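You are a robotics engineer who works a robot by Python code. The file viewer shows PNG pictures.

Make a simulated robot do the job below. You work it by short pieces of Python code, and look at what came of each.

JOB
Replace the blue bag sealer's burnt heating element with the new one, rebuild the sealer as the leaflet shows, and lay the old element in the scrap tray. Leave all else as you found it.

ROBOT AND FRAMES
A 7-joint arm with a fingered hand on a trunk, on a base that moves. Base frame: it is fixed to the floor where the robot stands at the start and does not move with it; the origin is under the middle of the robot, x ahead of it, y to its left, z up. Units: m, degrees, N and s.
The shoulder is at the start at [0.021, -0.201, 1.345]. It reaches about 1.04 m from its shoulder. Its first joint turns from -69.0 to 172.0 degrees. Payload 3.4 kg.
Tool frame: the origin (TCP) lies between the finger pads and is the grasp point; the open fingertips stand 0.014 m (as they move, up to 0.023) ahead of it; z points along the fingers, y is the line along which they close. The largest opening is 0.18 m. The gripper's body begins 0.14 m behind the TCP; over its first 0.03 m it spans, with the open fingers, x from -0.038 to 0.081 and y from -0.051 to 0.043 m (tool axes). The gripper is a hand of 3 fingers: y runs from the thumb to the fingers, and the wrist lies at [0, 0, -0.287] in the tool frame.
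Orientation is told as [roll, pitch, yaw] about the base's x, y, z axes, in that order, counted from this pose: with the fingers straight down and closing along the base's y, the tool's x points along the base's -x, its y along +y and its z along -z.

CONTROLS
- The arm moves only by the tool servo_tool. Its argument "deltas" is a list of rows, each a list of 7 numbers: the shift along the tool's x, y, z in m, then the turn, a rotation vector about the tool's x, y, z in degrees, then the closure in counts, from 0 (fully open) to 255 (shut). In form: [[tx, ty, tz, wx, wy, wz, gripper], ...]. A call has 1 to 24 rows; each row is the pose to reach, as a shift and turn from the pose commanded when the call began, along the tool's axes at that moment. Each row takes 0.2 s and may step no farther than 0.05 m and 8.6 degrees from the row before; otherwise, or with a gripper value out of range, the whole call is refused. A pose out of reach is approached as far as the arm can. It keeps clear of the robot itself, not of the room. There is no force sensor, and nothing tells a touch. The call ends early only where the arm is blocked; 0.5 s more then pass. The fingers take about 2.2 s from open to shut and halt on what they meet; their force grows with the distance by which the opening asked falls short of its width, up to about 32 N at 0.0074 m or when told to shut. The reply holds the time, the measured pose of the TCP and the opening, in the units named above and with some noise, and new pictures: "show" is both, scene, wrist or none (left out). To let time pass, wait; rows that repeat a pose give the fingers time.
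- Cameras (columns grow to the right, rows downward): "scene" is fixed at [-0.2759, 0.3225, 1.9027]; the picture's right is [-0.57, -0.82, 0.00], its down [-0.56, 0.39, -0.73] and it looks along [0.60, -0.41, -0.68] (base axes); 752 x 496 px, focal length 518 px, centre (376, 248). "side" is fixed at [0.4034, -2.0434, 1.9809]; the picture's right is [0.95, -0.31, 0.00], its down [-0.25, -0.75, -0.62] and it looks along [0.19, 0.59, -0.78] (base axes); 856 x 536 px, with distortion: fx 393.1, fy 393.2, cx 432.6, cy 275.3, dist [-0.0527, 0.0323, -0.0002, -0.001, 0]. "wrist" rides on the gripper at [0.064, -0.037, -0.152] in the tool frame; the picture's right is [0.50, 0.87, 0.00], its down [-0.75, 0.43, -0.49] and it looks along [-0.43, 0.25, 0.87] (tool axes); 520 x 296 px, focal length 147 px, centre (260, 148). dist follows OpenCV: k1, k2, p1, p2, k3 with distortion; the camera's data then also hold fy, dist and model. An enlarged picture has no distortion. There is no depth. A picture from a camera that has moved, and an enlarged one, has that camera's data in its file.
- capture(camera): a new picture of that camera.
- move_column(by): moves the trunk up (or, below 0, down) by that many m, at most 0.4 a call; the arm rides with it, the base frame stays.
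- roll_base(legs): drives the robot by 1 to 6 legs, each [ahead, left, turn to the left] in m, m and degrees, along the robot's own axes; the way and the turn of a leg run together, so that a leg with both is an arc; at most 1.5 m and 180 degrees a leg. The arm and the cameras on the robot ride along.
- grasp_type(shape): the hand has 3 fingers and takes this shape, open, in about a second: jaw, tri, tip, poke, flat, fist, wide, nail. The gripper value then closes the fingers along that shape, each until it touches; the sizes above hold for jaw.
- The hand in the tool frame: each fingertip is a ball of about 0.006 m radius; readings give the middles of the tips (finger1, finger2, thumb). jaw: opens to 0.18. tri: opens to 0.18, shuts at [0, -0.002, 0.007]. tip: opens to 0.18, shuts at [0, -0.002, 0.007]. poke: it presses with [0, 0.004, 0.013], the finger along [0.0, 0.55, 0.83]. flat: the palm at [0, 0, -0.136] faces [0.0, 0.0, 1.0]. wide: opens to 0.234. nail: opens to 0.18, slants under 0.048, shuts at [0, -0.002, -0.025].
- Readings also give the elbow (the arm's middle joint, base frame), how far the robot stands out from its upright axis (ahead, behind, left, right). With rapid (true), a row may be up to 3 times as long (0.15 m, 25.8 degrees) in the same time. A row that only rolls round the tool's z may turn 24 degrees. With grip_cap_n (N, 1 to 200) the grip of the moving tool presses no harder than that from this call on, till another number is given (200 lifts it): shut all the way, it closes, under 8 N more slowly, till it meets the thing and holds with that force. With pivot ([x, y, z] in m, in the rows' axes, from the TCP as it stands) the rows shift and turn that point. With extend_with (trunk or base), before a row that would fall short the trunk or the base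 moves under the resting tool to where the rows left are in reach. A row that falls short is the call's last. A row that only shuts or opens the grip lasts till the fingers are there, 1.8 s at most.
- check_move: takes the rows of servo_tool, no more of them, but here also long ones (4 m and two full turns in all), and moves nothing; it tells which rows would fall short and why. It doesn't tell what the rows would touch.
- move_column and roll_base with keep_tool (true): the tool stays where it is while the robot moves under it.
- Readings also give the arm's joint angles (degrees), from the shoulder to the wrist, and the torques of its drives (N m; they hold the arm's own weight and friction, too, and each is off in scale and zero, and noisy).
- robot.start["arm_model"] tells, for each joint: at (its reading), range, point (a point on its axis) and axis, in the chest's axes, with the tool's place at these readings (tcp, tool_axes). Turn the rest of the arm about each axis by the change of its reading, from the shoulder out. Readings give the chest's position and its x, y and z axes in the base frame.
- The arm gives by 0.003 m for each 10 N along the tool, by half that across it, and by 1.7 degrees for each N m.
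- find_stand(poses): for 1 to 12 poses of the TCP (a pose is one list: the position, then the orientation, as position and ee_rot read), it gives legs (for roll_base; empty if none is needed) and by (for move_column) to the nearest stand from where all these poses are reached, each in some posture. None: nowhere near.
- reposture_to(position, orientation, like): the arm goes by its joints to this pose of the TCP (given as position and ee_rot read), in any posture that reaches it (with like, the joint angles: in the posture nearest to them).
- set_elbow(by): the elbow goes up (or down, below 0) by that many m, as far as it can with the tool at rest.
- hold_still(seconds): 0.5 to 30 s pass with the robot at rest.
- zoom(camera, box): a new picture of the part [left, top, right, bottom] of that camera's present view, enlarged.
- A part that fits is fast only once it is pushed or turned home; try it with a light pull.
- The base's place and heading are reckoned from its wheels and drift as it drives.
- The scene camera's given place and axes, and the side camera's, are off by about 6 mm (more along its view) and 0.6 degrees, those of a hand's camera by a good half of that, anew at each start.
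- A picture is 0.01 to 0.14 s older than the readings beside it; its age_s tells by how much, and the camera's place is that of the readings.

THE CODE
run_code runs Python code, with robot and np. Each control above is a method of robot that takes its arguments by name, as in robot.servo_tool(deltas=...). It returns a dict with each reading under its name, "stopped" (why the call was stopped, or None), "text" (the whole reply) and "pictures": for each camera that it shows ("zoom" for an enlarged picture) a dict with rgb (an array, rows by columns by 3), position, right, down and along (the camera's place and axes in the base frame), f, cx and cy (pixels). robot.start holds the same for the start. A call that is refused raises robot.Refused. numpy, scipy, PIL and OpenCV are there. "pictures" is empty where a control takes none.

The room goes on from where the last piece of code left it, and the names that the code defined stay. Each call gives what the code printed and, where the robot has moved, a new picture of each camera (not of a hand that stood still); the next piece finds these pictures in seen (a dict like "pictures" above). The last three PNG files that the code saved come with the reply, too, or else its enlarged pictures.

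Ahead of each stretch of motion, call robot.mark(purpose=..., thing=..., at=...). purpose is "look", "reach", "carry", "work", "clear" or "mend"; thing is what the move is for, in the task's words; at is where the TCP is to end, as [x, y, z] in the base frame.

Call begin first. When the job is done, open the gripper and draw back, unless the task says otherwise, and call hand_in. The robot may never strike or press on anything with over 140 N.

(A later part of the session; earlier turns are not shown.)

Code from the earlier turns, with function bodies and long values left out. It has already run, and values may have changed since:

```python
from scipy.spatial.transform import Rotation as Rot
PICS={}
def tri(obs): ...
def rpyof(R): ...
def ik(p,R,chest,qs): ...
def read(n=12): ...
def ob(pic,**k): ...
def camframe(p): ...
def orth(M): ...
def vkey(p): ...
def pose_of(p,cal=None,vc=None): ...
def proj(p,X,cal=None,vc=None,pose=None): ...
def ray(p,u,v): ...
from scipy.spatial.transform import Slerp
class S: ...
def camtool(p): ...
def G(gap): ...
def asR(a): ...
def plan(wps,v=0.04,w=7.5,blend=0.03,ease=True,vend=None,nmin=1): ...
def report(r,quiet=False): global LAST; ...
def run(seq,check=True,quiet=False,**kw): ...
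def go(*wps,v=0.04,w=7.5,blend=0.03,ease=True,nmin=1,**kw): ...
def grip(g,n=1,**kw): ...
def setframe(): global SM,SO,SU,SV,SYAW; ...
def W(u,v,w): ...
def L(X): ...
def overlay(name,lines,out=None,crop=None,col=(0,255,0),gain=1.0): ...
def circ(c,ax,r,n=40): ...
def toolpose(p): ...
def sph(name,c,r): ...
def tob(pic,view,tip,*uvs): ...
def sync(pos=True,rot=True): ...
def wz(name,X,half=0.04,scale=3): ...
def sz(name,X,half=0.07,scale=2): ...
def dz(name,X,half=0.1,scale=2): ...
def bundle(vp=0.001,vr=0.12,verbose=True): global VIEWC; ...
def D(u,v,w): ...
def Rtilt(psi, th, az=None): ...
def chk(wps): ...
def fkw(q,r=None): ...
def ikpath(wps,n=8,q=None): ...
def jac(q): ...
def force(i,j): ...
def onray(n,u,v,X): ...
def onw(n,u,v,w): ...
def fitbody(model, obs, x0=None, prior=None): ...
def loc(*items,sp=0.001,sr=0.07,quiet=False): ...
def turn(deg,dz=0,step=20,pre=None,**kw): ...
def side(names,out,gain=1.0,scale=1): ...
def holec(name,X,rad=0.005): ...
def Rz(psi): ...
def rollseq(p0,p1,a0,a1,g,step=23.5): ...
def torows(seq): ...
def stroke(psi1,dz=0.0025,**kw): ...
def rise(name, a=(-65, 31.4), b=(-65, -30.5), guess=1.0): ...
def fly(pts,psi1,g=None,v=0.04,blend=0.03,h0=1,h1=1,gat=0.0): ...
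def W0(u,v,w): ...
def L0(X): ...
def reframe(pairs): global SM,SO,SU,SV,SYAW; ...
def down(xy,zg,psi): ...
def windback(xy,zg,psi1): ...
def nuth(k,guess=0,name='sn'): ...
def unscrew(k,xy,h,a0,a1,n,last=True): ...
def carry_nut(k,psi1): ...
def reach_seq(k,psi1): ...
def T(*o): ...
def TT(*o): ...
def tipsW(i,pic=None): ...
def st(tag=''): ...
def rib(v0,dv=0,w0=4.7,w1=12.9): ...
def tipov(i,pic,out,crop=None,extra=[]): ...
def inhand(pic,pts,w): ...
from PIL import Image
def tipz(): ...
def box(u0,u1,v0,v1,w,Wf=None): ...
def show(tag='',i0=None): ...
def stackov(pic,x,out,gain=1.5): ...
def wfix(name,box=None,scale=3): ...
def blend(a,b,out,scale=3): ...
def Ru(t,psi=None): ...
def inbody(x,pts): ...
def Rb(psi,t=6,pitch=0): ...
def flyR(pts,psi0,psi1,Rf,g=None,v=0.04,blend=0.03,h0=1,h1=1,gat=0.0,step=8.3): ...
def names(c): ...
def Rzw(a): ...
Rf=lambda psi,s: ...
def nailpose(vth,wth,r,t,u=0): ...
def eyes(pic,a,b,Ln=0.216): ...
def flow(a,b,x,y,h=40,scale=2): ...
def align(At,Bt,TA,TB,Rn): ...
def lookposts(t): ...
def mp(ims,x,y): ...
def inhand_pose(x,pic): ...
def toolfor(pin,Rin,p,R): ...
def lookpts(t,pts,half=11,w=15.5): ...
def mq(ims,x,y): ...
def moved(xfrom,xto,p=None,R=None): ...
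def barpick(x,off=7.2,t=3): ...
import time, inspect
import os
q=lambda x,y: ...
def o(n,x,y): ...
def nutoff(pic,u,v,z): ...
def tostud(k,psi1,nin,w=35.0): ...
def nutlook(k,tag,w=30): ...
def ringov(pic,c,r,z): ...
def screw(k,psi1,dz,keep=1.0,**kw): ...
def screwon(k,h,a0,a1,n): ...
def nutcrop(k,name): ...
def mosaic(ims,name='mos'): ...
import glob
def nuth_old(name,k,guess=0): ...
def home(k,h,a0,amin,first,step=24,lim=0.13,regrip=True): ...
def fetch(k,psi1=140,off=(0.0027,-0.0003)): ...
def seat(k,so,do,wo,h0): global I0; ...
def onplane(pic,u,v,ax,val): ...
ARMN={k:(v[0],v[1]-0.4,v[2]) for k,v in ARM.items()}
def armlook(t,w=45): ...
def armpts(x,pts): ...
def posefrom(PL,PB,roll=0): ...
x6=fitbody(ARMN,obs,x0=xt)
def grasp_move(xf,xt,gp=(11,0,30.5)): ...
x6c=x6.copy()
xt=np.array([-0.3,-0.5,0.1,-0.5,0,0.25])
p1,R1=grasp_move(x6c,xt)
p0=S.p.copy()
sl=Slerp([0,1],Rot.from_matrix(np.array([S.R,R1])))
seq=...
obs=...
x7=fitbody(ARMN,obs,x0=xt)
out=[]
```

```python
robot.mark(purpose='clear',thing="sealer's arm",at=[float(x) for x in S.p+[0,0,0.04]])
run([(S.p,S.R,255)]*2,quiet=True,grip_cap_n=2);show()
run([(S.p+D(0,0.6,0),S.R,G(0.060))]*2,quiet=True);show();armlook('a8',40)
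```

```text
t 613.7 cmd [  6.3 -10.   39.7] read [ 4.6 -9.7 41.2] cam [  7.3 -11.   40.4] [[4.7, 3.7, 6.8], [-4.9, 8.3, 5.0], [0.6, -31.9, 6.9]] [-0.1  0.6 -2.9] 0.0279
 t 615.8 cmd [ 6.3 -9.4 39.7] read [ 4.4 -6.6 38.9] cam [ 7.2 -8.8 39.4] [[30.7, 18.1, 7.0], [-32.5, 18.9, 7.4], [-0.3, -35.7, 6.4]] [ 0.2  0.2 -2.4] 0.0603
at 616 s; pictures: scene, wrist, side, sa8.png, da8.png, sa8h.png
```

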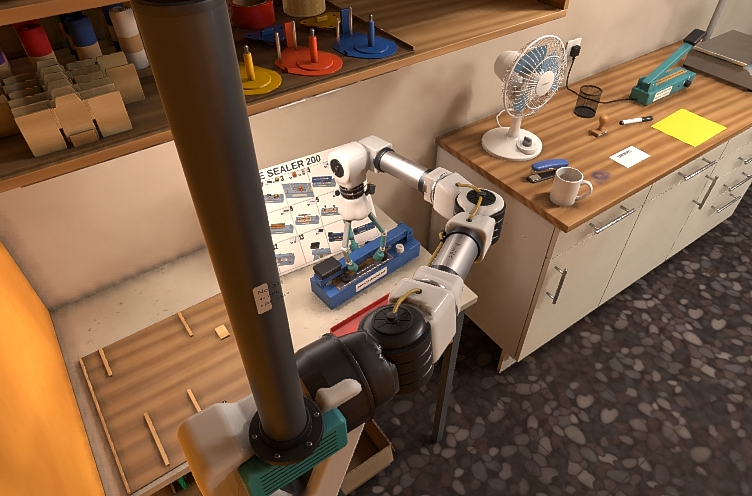

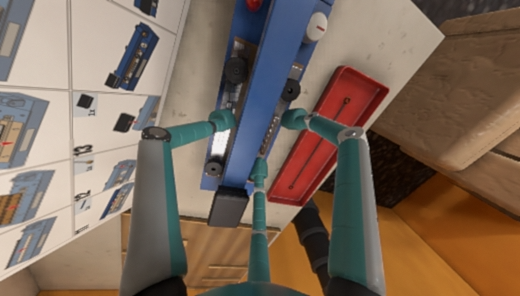

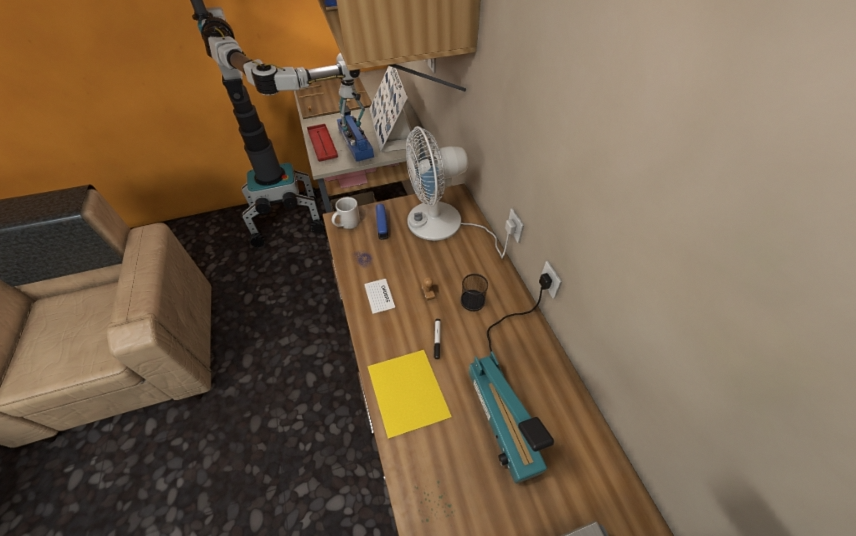

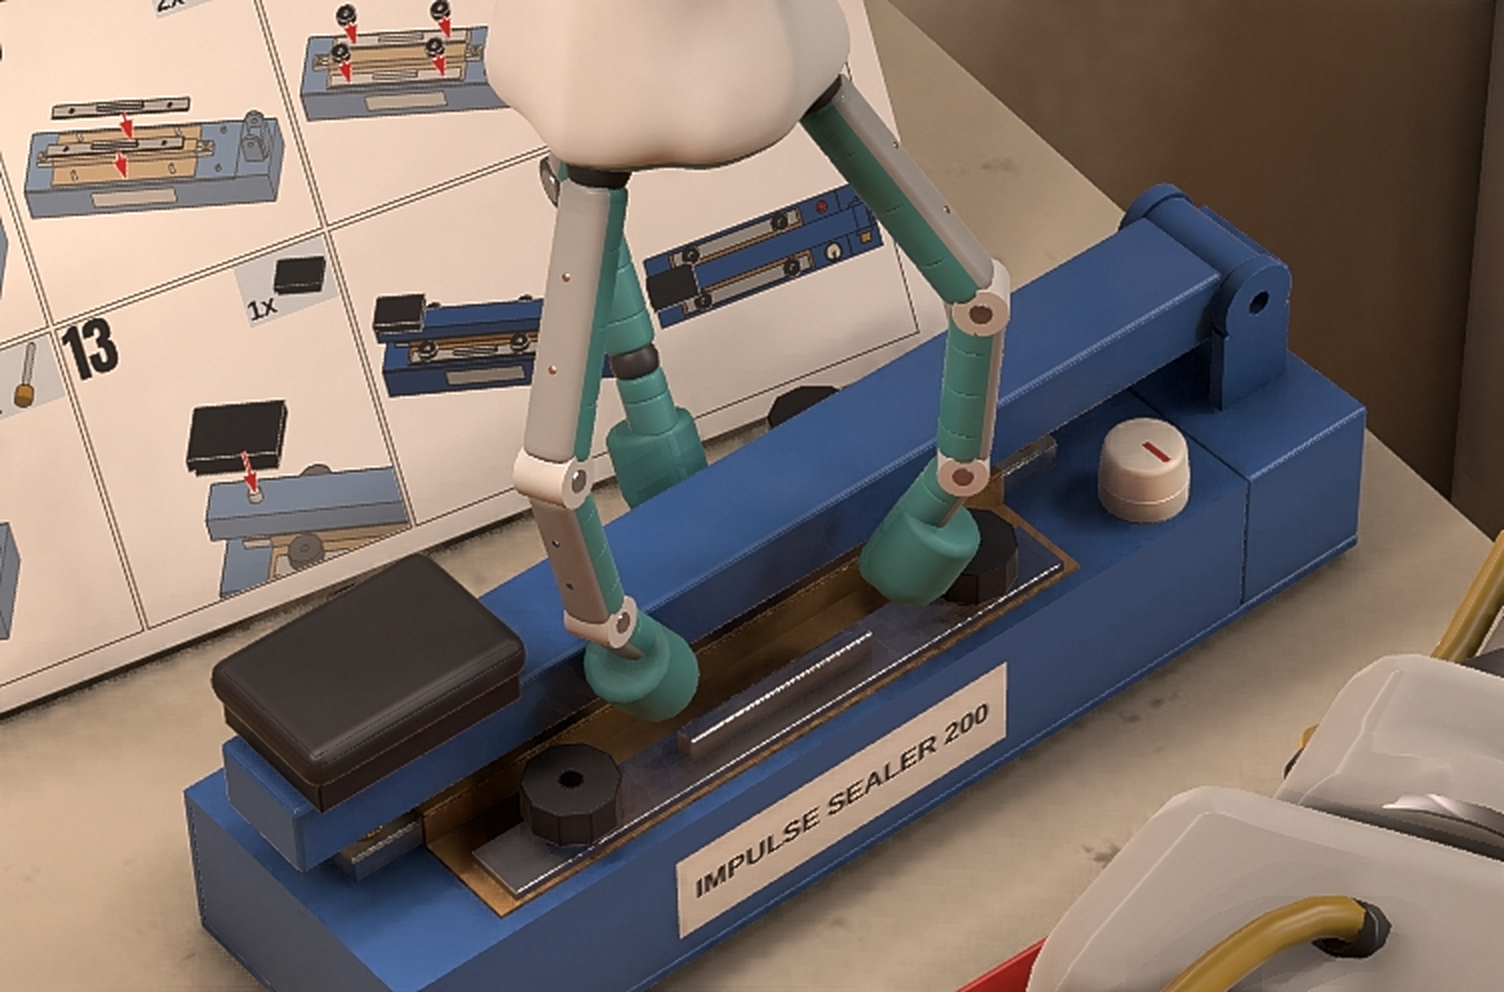

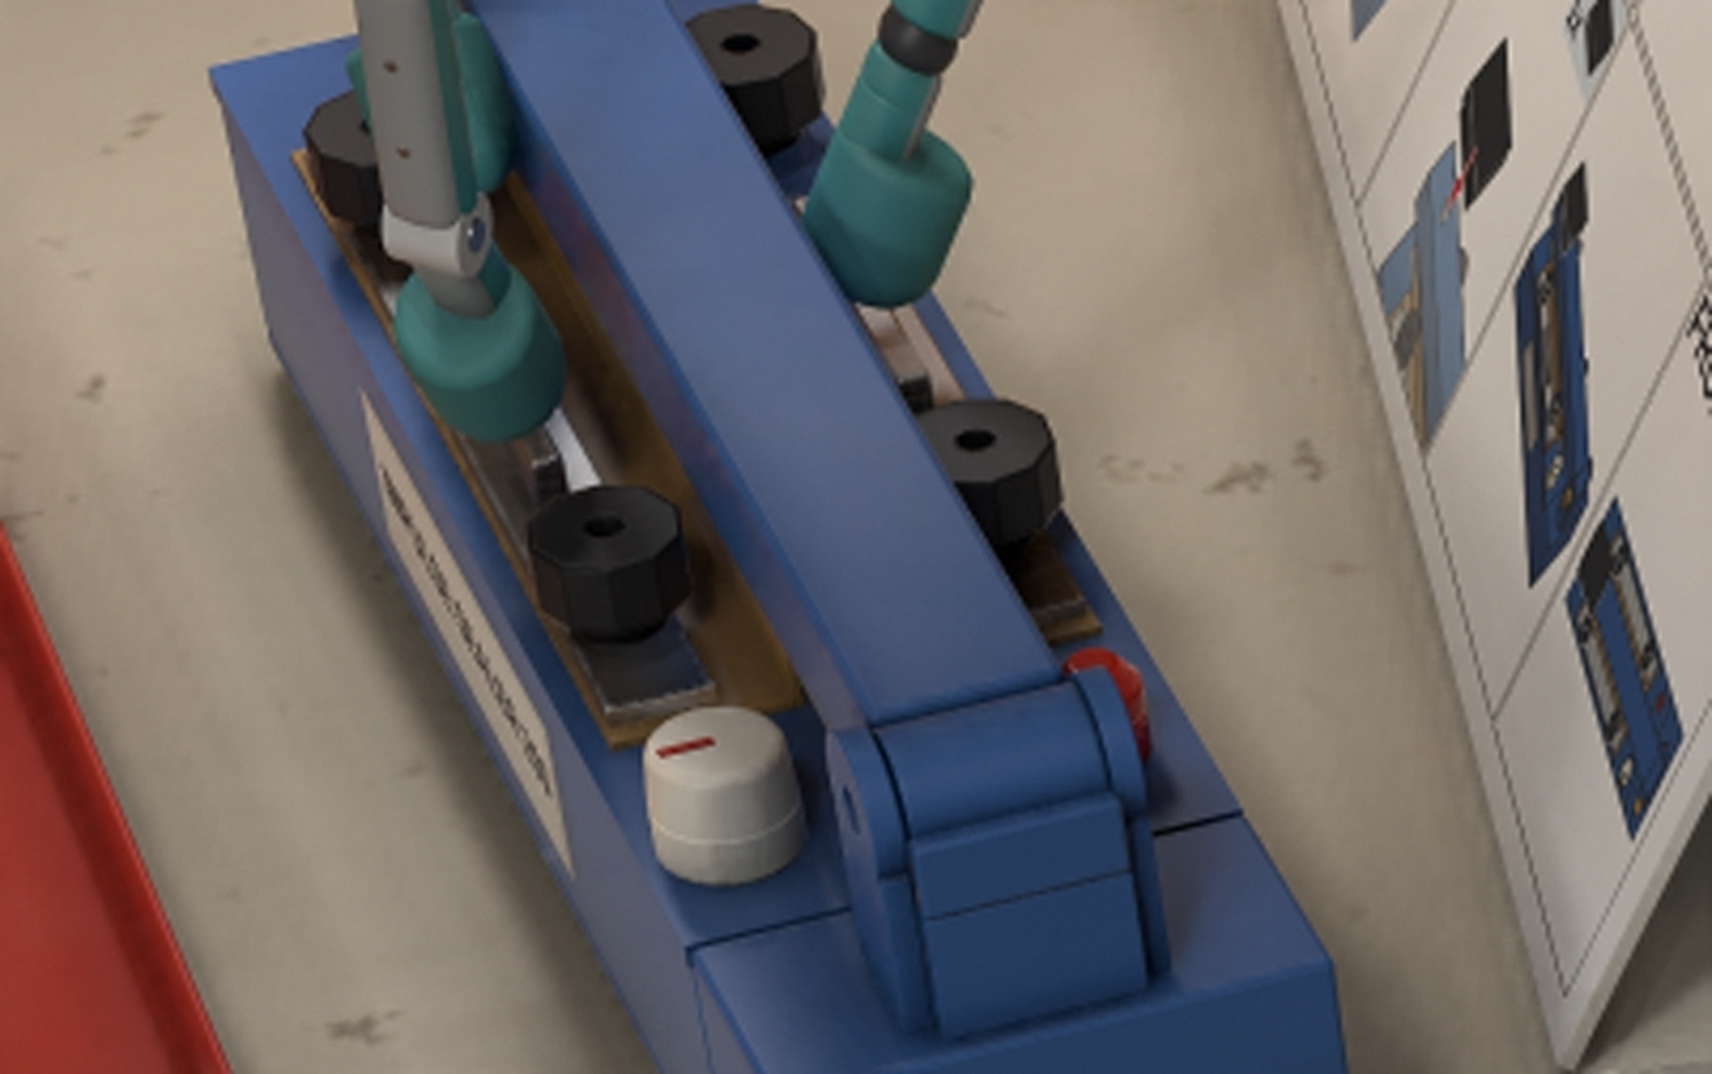

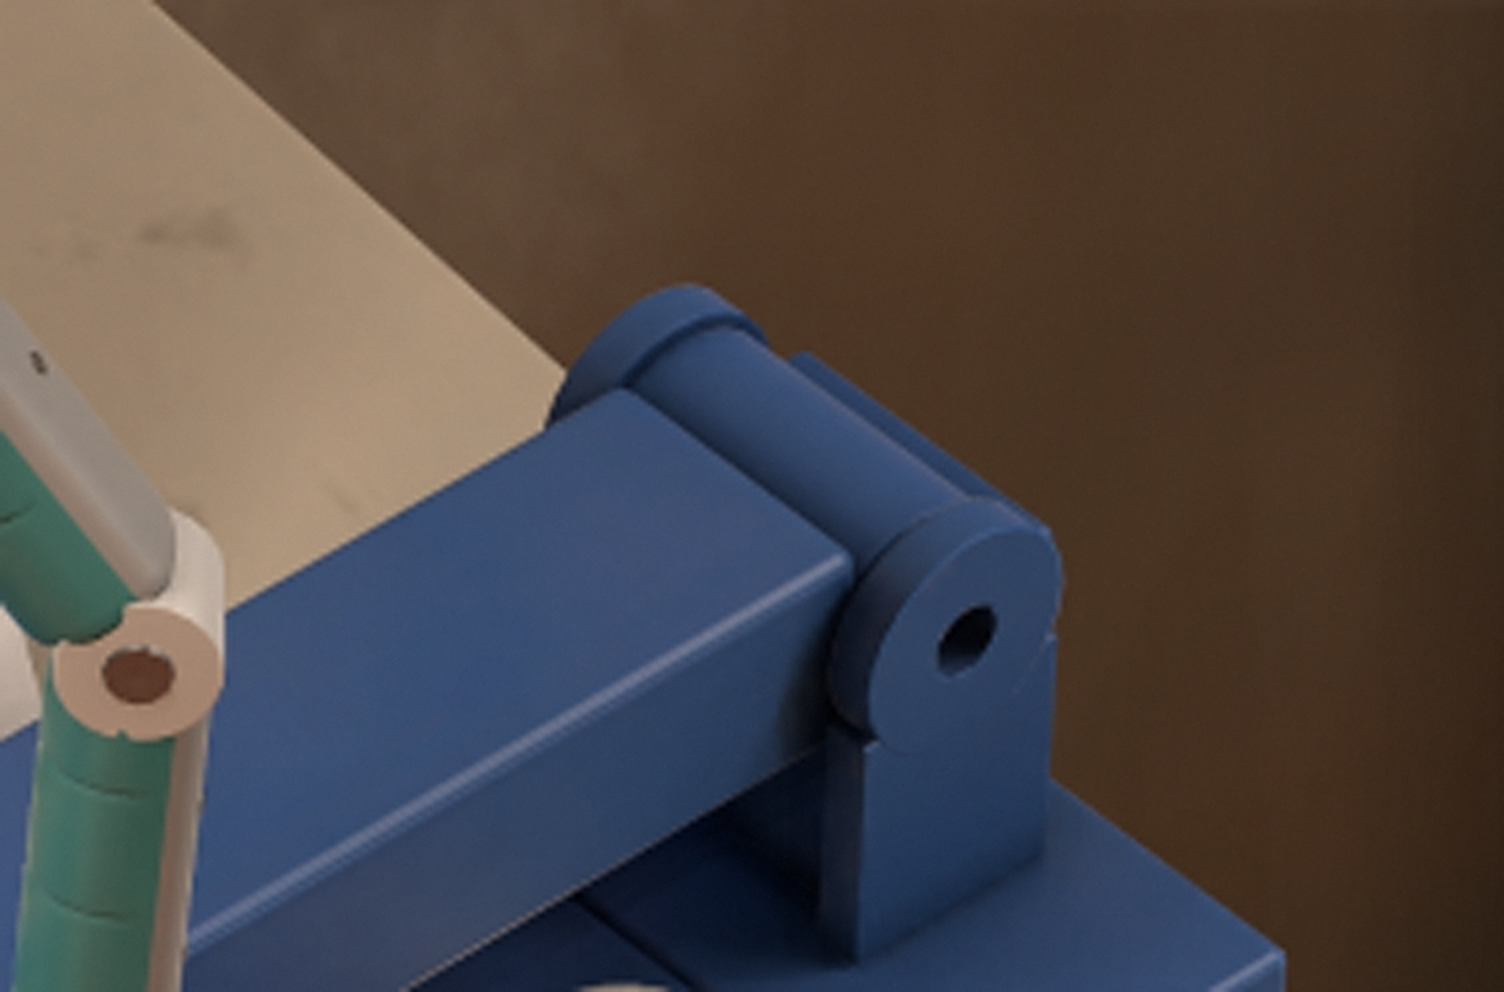

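```python
Xp=np.array([0.399,0.15,0.85]);out=[]
for f in sorted(glob.glob('*.png'),key=os.path.getmtime):
    n=f[:-4]
    if n not in PICS: continue
    p=PICS[n];pos=np.array(p['position']);uv=proj(n,Xp);im=Image.open(f)
    if 30<uv[0]<im.size[0]-30 and 30<uv[1]<im.size[1]-30 and (Xp-pos)@np.array(p['along'])>0: out.append('%s:%s%.1f'%(n,'W' if pos[2]<1.5 else 'S' if pos[1]>0 else 'D',p['f']*p['scale']/np.linalg.norm(Xp-pos)/1000))
print(' '.join(out))
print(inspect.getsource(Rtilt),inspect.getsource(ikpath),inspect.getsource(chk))
sz('sp0',Xp,0.05,2);dz('dp0',Xp,0.05,2)
```

```text
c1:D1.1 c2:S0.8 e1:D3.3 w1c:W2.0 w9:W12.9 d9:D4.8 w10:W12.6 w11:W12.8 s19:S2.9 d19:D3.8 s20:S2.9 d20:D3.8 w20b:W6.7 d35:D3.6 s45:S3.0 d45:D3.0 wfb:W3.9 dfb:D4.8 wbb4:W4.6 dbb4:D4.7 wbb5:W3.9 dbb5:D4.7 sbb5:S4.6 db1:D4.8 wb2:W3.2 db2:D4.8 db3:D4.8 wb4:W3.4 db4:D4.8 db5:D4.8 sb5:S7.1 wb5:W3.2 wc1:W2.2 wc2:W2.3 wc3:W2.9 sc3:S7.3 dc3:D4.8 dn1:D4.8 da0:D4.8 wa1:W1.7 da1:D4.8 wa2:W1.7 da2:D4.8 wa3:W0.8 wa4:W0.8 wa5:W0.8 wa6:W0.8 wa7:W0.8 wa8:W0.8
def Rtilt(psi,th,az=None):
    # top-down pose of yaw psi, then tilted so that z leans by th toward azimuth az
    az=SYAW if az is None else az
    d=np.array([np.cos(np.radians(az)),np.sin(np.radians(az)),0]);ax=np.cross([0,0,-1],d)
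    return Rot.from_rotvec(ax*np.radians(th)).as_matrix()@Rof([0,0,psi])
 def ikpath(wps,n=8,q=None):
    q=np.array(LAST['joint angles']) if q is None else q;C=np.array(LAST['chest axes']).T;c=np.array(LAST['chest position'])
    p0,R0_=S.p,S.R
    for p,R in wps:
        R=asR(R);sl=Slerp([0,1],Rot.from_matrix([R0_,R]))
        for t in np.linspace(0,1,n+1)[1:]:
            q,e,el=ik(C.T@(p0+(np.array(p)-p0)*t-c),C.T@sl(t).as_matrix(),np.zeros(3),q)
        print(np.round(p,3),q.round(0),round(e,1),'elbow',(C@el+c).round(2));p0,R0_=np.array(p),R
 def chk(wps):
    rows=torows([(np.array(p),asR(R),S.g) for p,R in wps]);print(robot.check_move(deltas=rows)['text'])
at 616 s; pictures: sp0.png, dp0.png
```

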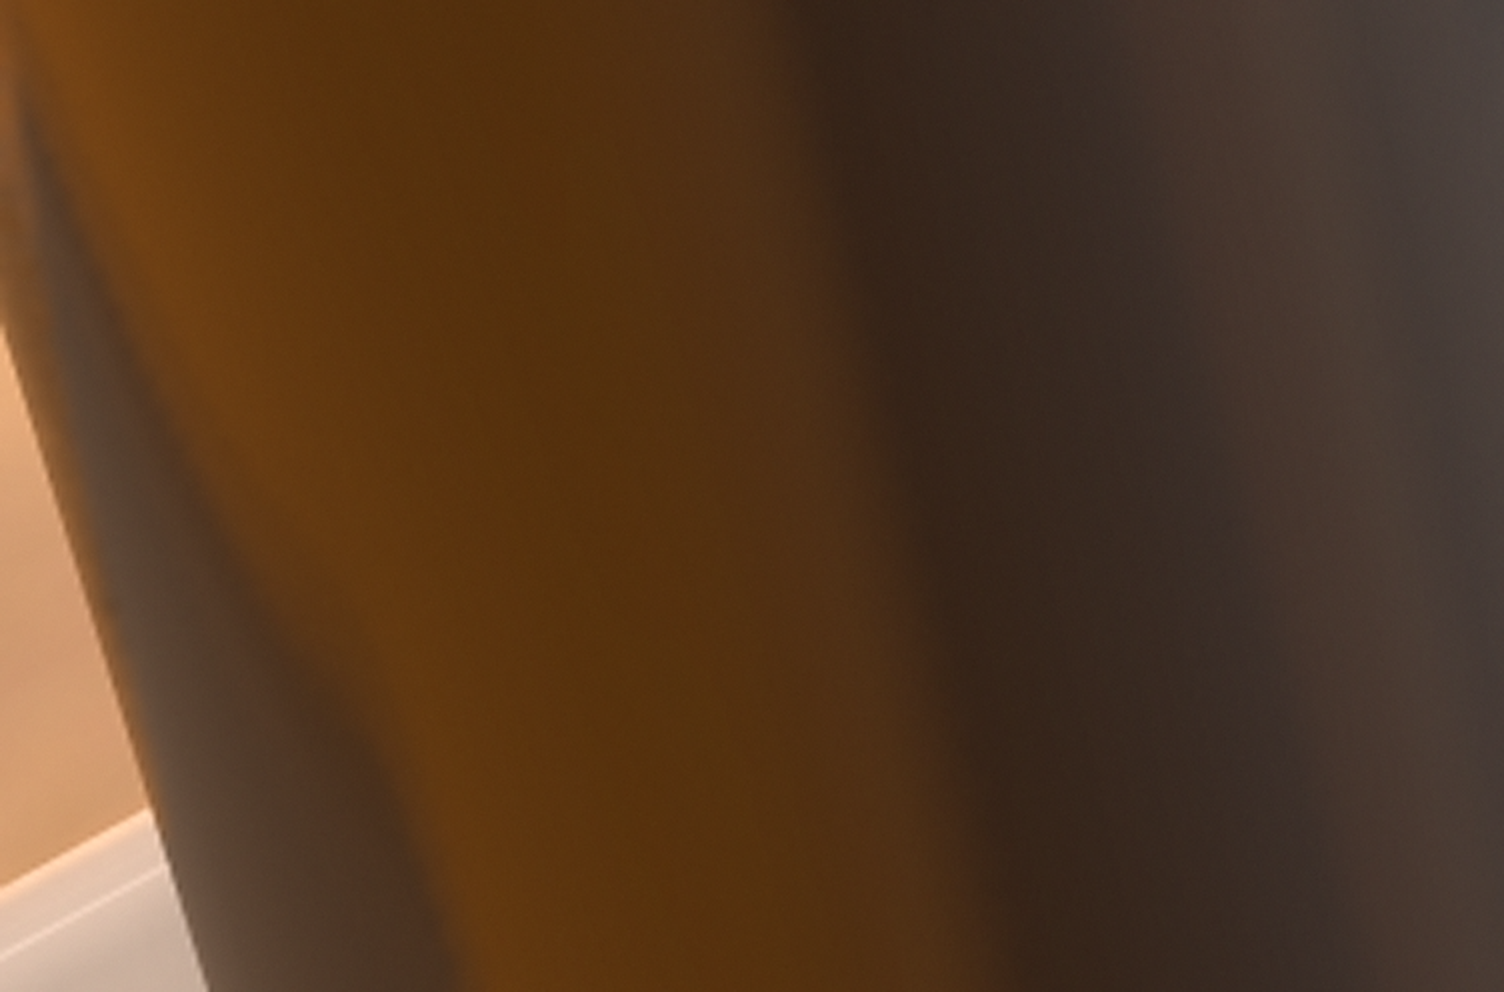

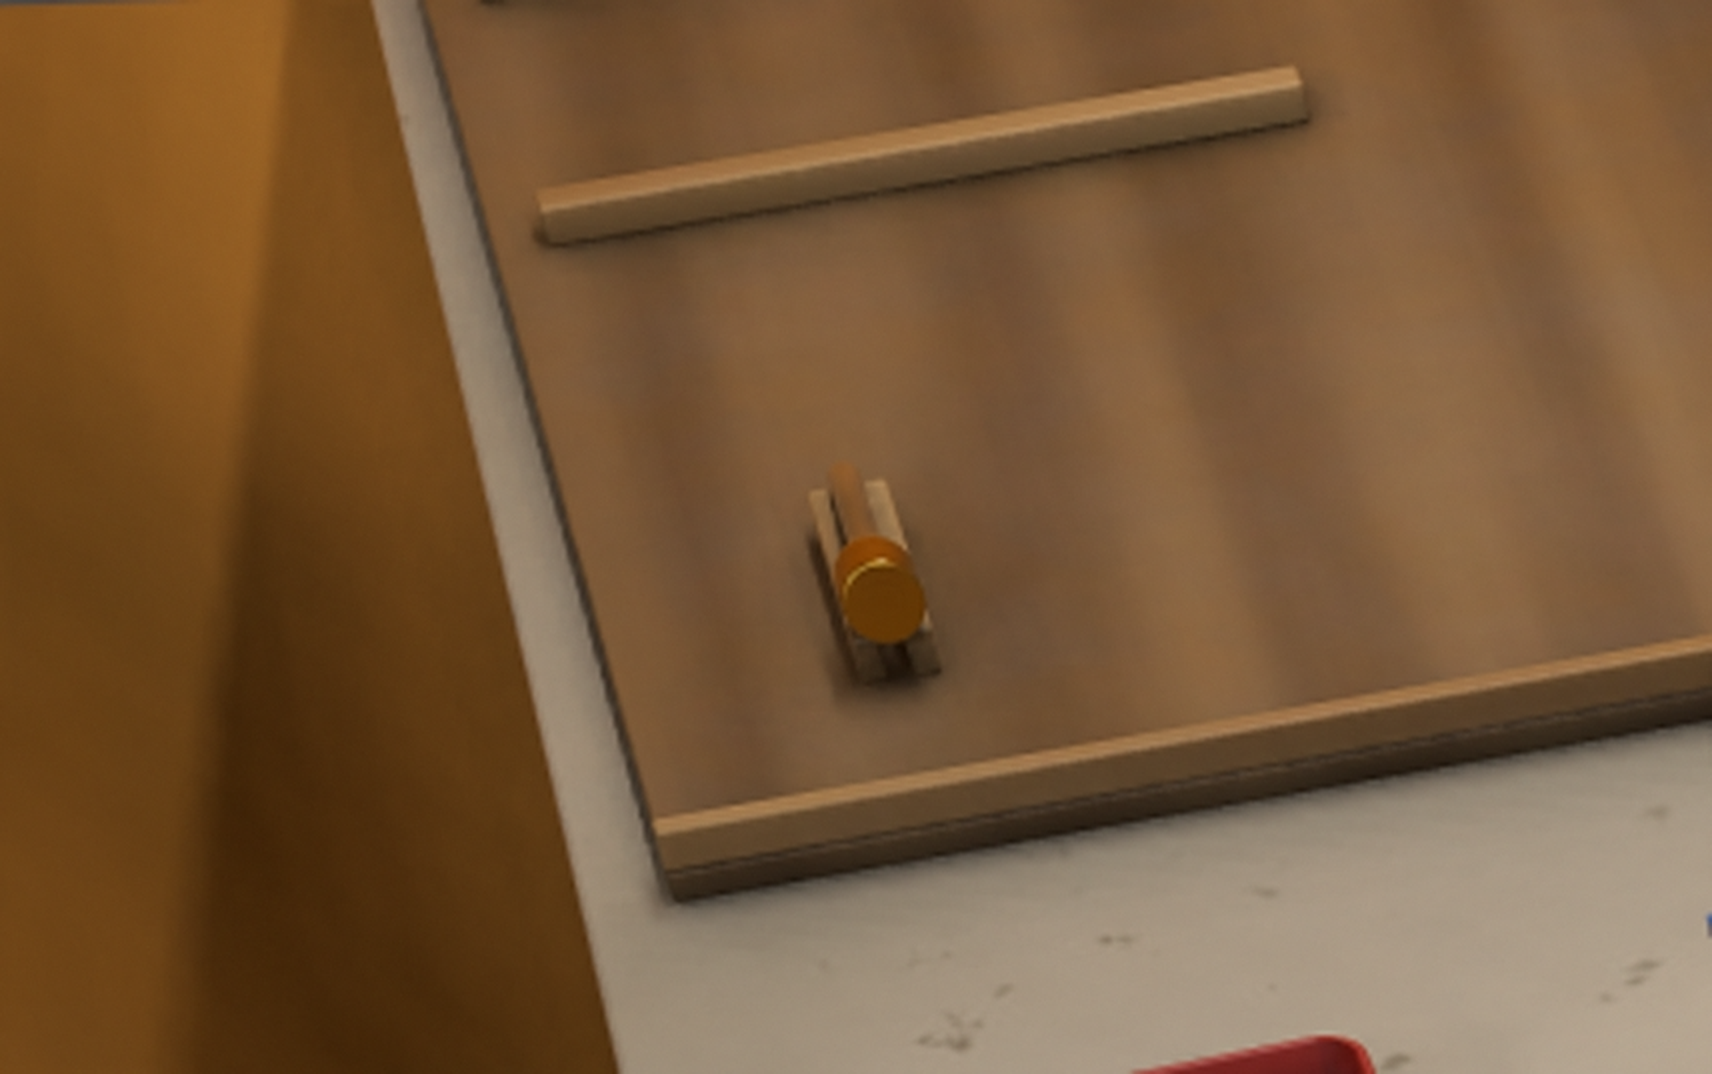

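```python
for i in (6,7,8,9): print(i,S.log[i][0],S.log[i][4],rpyof(S.log[i][1]),S.log[i][6],S.log[i][7])
for n in ['d9','w10','w11']: os.utime(n+'.png');time.sleep(0.02)
```

```text
6 [ 0.5012 -0.3924  0.9182] [ 0.5024 -0.3916  0.9191] [-86.       0.      95.5461] [150.8, 145.6, -145.0, 81.9, -34.8, 40.5, -106.8] [-1.07, -15.19, 6.91, 6.65, 0.61, 0.21, -0.12]
7 [0.3988 0.1242 0.8831] [0.3969 0.1243 0.8829] [ -60.     0.  -178.1] [77.8, 77.6, -123.5, 114.4, -26.2, 37.0, -117.2] [9.58, 3.74, 6.99, 3.67, 0.57, 0.4, -0.1]
8 [0.3985 0.1237 0.8571] [0.3968 0.1229 0.8572] [-60.    0.  179.7] [73.0, 76.7, -122.6, 113.5, -22.3, 33.9, -122.4] [9.44, 5.55, 6.06, 3.67, 0.14, 0.13, -0.04]
9 [0.3984 0.0934 0.8946] [0.3982 0.0932 0.8933] [-60.    0.  179.7] [76.9, 82.6, -120.9, 114.2, -27.3, 40.6, -116.3] [9.17, 4.92, 7.07, 3.57, 0.59, 0.45, -0.08]
at 616 s; pictures: d9.png, w10.png, w11.png
```

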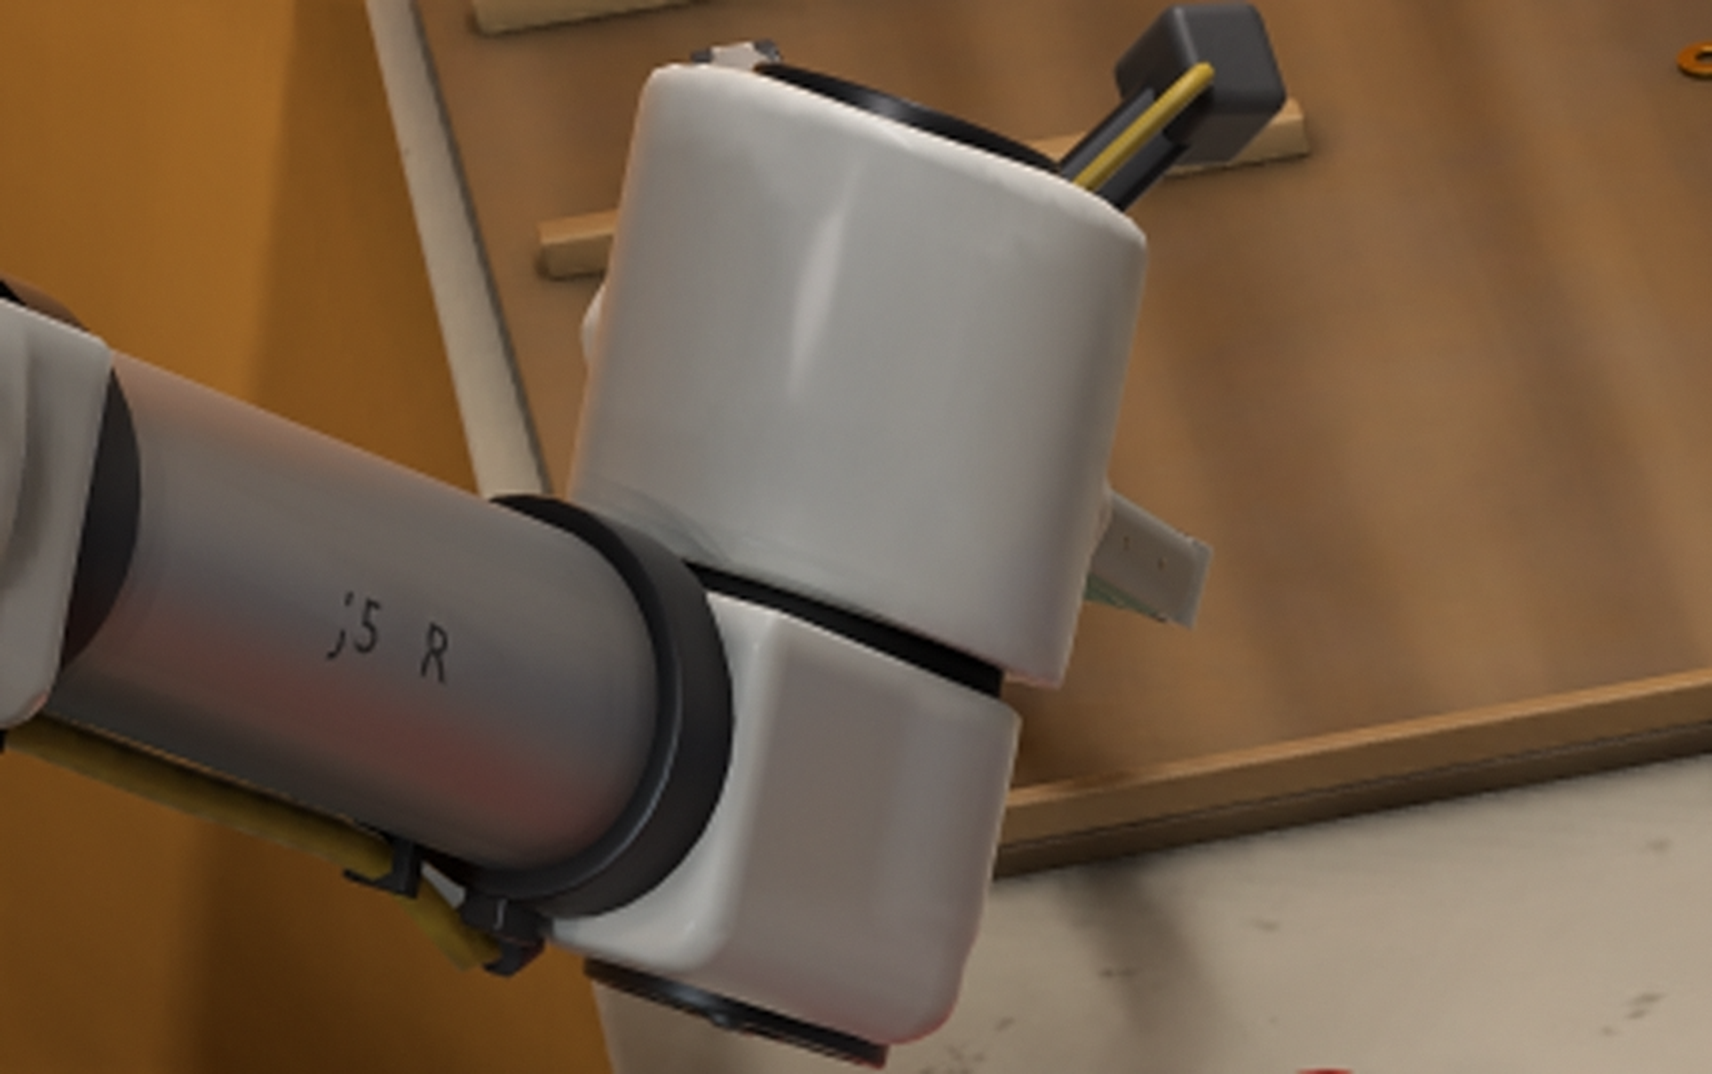

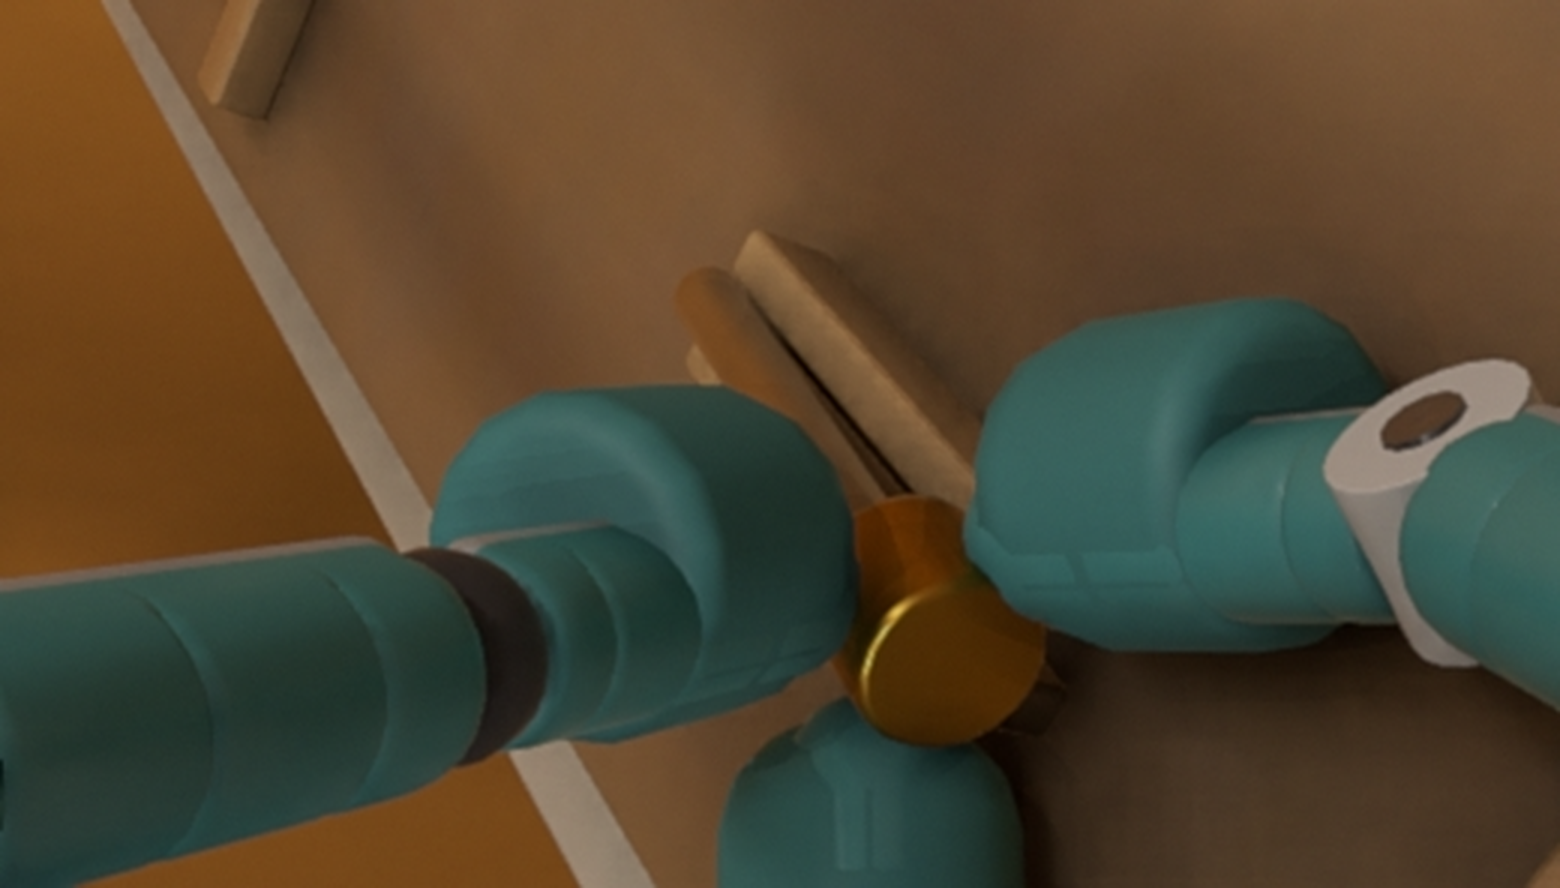

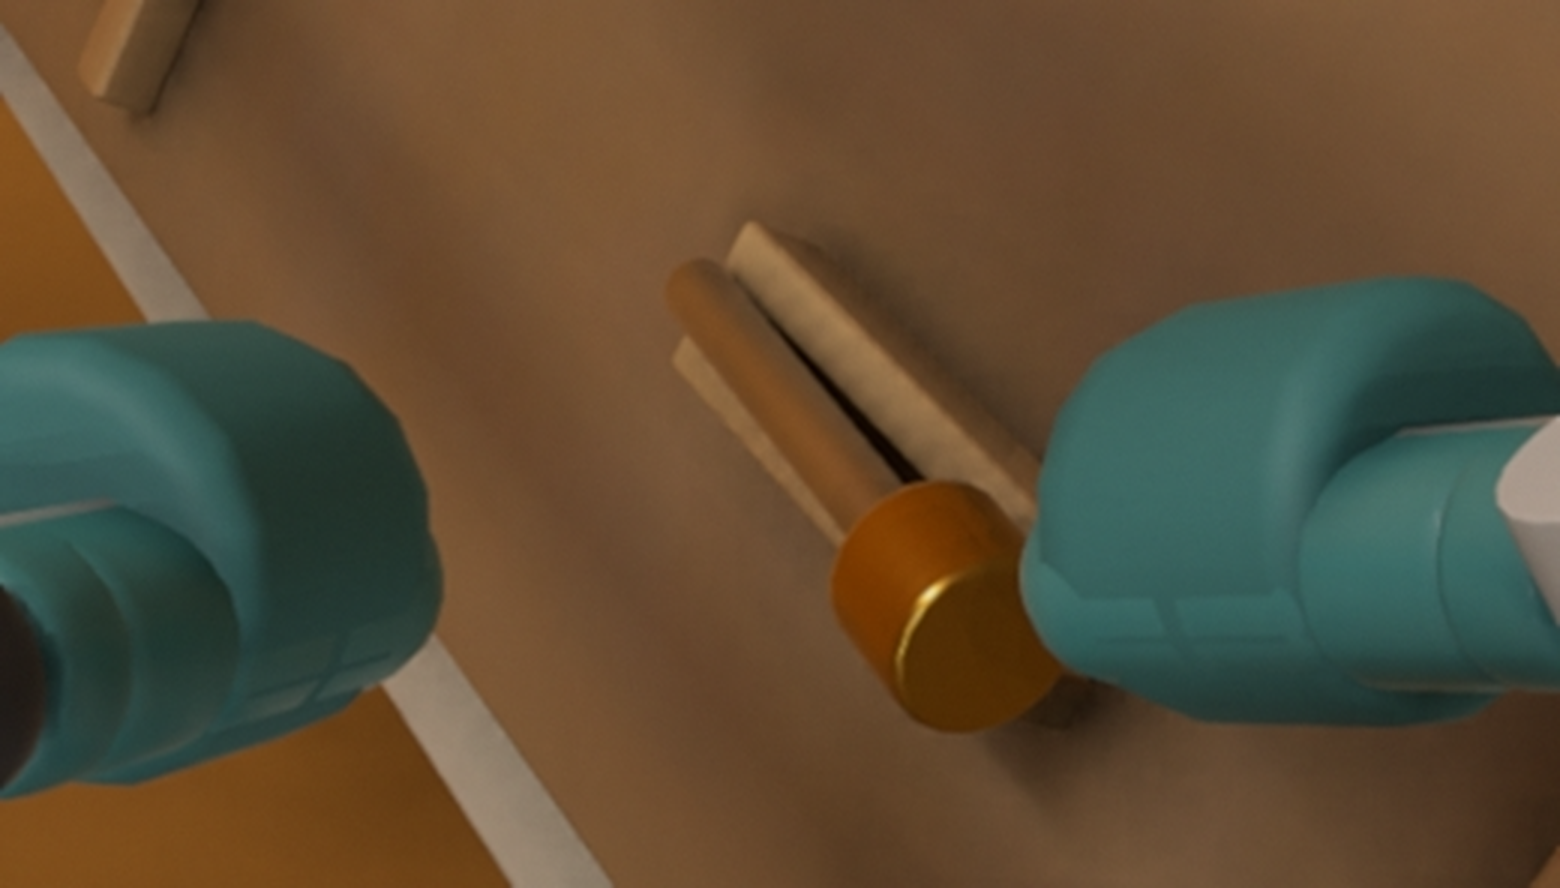

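```python
Xe,e=tri([('dp0',884,602),('w11',982,649)]);print('end',Xe,e)
Xt,e=tri([('dp0',842,470),('w11',694,284)]);print('tip',Xt,e)
def cyl(A,d,r,ts,n=40):
    d=d/np.linalg.norm(d);a=np.cross(d,[0,0,1]);a/=np.linalg.norm(a);b=np.cross(d,a)
    return [np.array([A+d*t/1000+(a*np.cos(x)+b*np.sin(x))*r/1000 for x in np.linspace(0,2*np.pi,n)]) for t in ts]
def pinlines(A,d,Ln=59): return cyl(A,d,7,(0.7,12))+cyl(A,d,3,(Ln-2,))+[np.array([A,A+d/np.linalg.norm(d)*Ln/1000])]
def ovcrop(pic,lines,X,half,gain=1.4,size=500):
    overlay(pic,lines,out='tmp',gain=gain);uv=proj(pic,X);h=int(PICS[pic]['f']*PICS[pic]['scale']*half/np.linalg.norm(X-PICS[pic]['position']))
    return Image.open('tmp.png').crop((int(uv[0]-h),int(uv[1]-h),int(uv[0]+h),int(uv[1]+h))).resize((size,size),Image.LANCZOS)
def sheet(ims,n=3,name='mos'):
    s=ims[0].size[0];M=Image.new('RGB',(s*n,s*((len(ims)+n-1)//n)))
    for i,c in enumerate(ims): M.paste(c,(i%n*s,i//n*s))
    M.save(name+'.png')
d=Xt-Xe;print(np.linalg.norm(d),d/np.linalg.norm(d))
sheet([ovcrop(p,pinlines(Xe,d),(Xe+Xt)/2,0.04) for p in ['dp0','w11','wb5','wa2','w20b','wfb']])
```

```text
end [0.3993 0.1252 0.8524] [0.0005682415540940109, 0.0005682415540943125]
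tip [0.3982 0.1847 0.8463] [0.0012773750537722985, 0.001277375053772162]
0.059829110014816306 [-0.0189  0.9946 -0.1018]
at 616 s; pictures: tmp.png, mos.png
```

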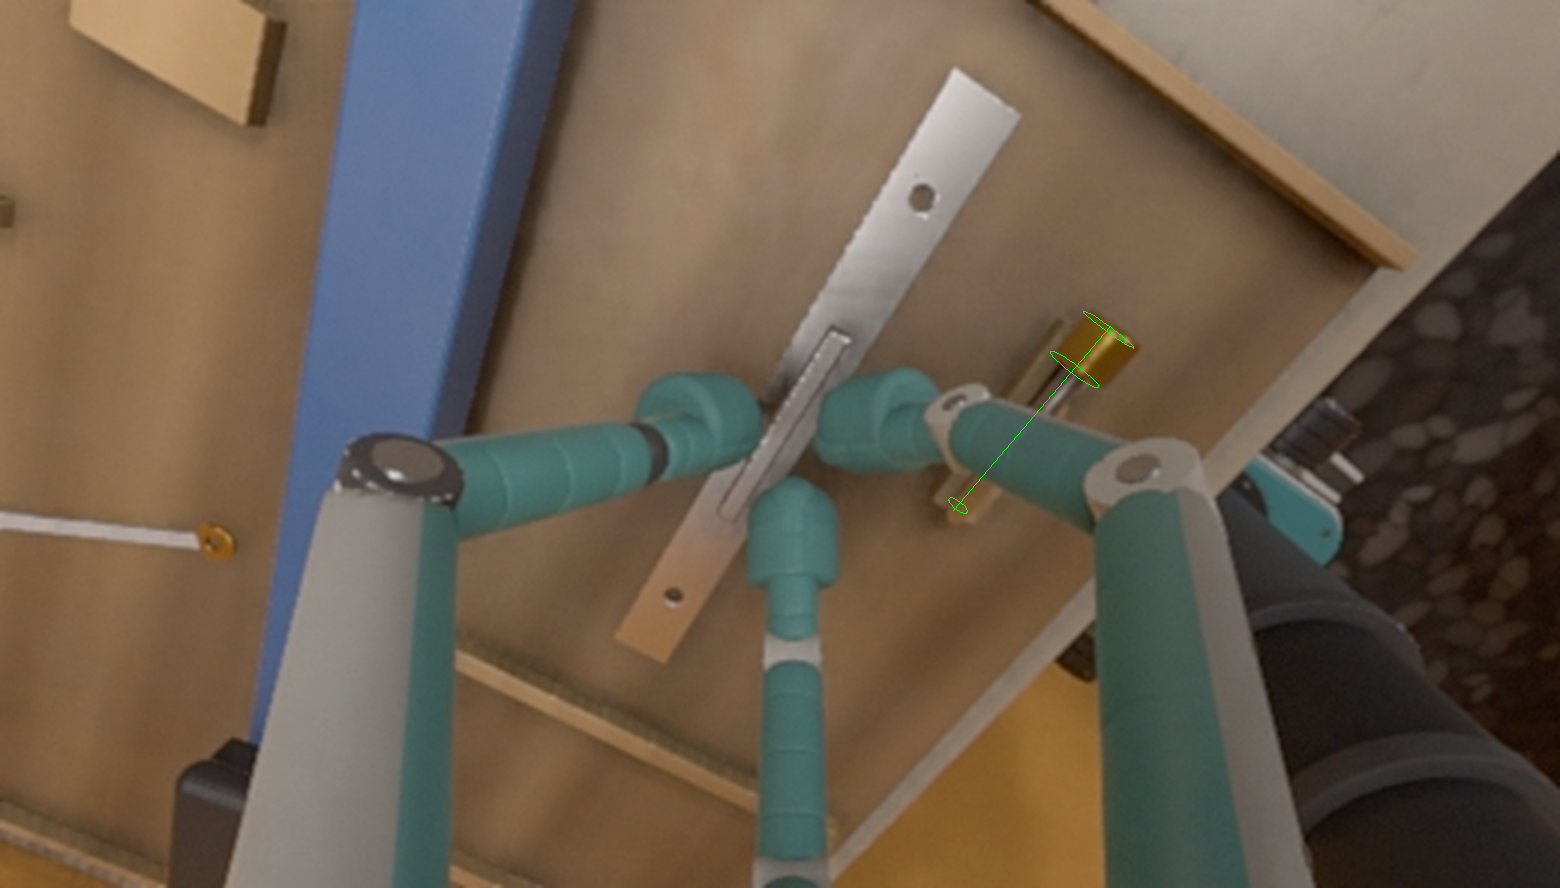

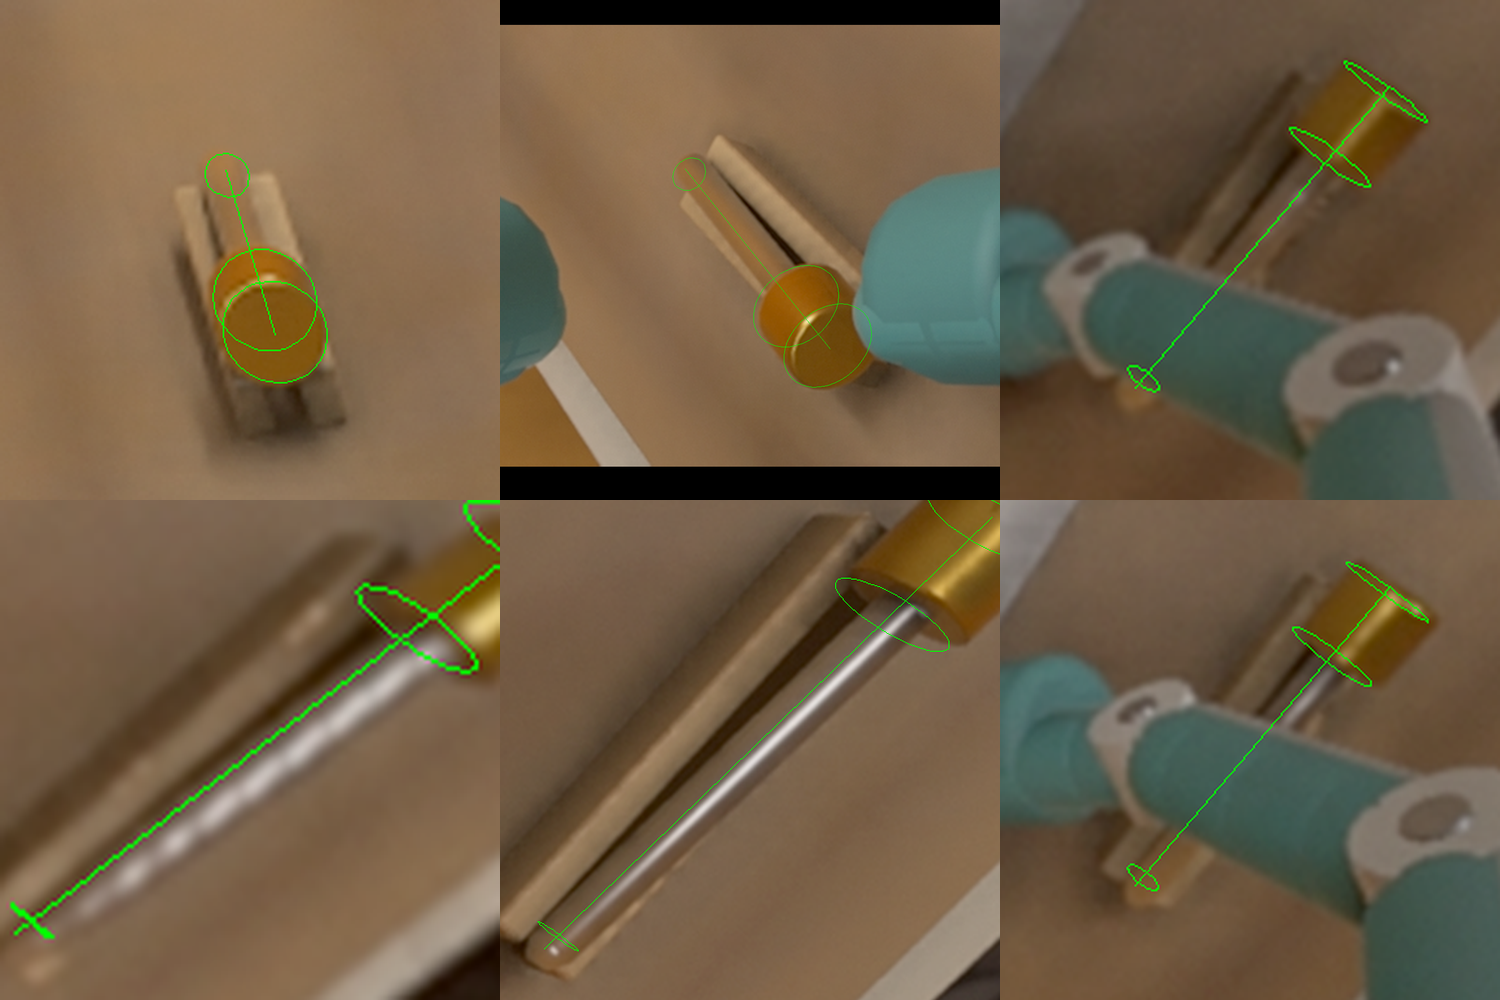

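```python
PE=np.array([0.3990,0.1252,0.8524]);PD=np.array([-0.015,0.995,-0.10]);PD/=np.linalg.norm(PD)
RP=Rtilt(180.8,60,90.8);zt=RP[:,2]
pg=PE+PD*0.005-zt*0.0065+[0,0,0.0008];print(pg,rpyof(RP))
pgc=pg+[0.0015,0.0005,0.0003]
robot.mark(purpose='reach',thing='hinge pin',at=[float(x) for x in pg])
p0=S.p.copy();sl=Slerp([0,1],Rot.from_matrix(np.array([S.R,RP])));Ri=lambda s:sl([s]).as_matrix()[0];g=G(0.024)
wps=[(p0+[0,0,0.026],None,None),(p0+[-0.012,0.012,0.052],Ri(0.08),G(0.05)),(np.array([0.46,-0.06,0.975]),Ri(0.6),g),(pgc-zt*0.06+[0,0,0.022],RP,g),(pgc-zt*0.018+[0,0,0.004],RP,g)]
ikpath([(w[0],S.R if w[1] is None else w[1]) for w in wps])
seq=plan(wps,v=[0.016,0.025,0.04,0.04,0.02],w=8.0,blend=0.025);print(len(seq))
run(seq,grip_cap_n=10)
wz('wp1',PE+PD*0.015,0.06,3)
```

```text
[0.399  0.1245 0.856 ] [ -60.     0.  -179.2]
[ 0.57  -0.216  0.951] [ 82.  66. -81.  75. -94.  97.  13.] 0.0 elbow [ 0.26 -0.29  1.24]
[ 0.558 -0.204  0.977] [ 82.  72. -79.  81. -91.  95.   8.] 0.0 elbow [ 0.23 -0.31  1.25]
[ 0.46  -0.06   0.975] [ 71.  95. -86. 110. -58.  58. -48.] 0.0 elbow [ 0.08 -0.34  1.27]
[0.401 0.073 0.908] [  60.   85. -101.  111.  -29.   47. -116.] 0.0 elbow [ 0.13 -0.33  1.23]
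[0.401 0.109 0.869] [  56.   79. -102.  110.  -29.   41. -118.] 0.0 elbow [ 0.16 -0.32  1.2 ]
21
t 620.4 stop None | cmd [0.4007 0.1095 0.8693] [ -60.     0.  -179.2] | read-cmd [-1.1  1.2  0.7] cam-cmd [-2.5 -1.  -0.8] [-0.08  0.14  0.29]
  gap 0.0223 tips [[16.2, 8.7, 7.3], [-15.6, 9.0, 7.7], [0.8, -17.9, 7.5]] q [58.1, 78.9, -103.5, 111.3, -29.8, 39.7, -116.3] tq [8.81, 9.0, 6.99, 3.95, 0.44, 0.3, -0.06]
at 620 s; pictures: scene, wrist, side, wp1.png
```

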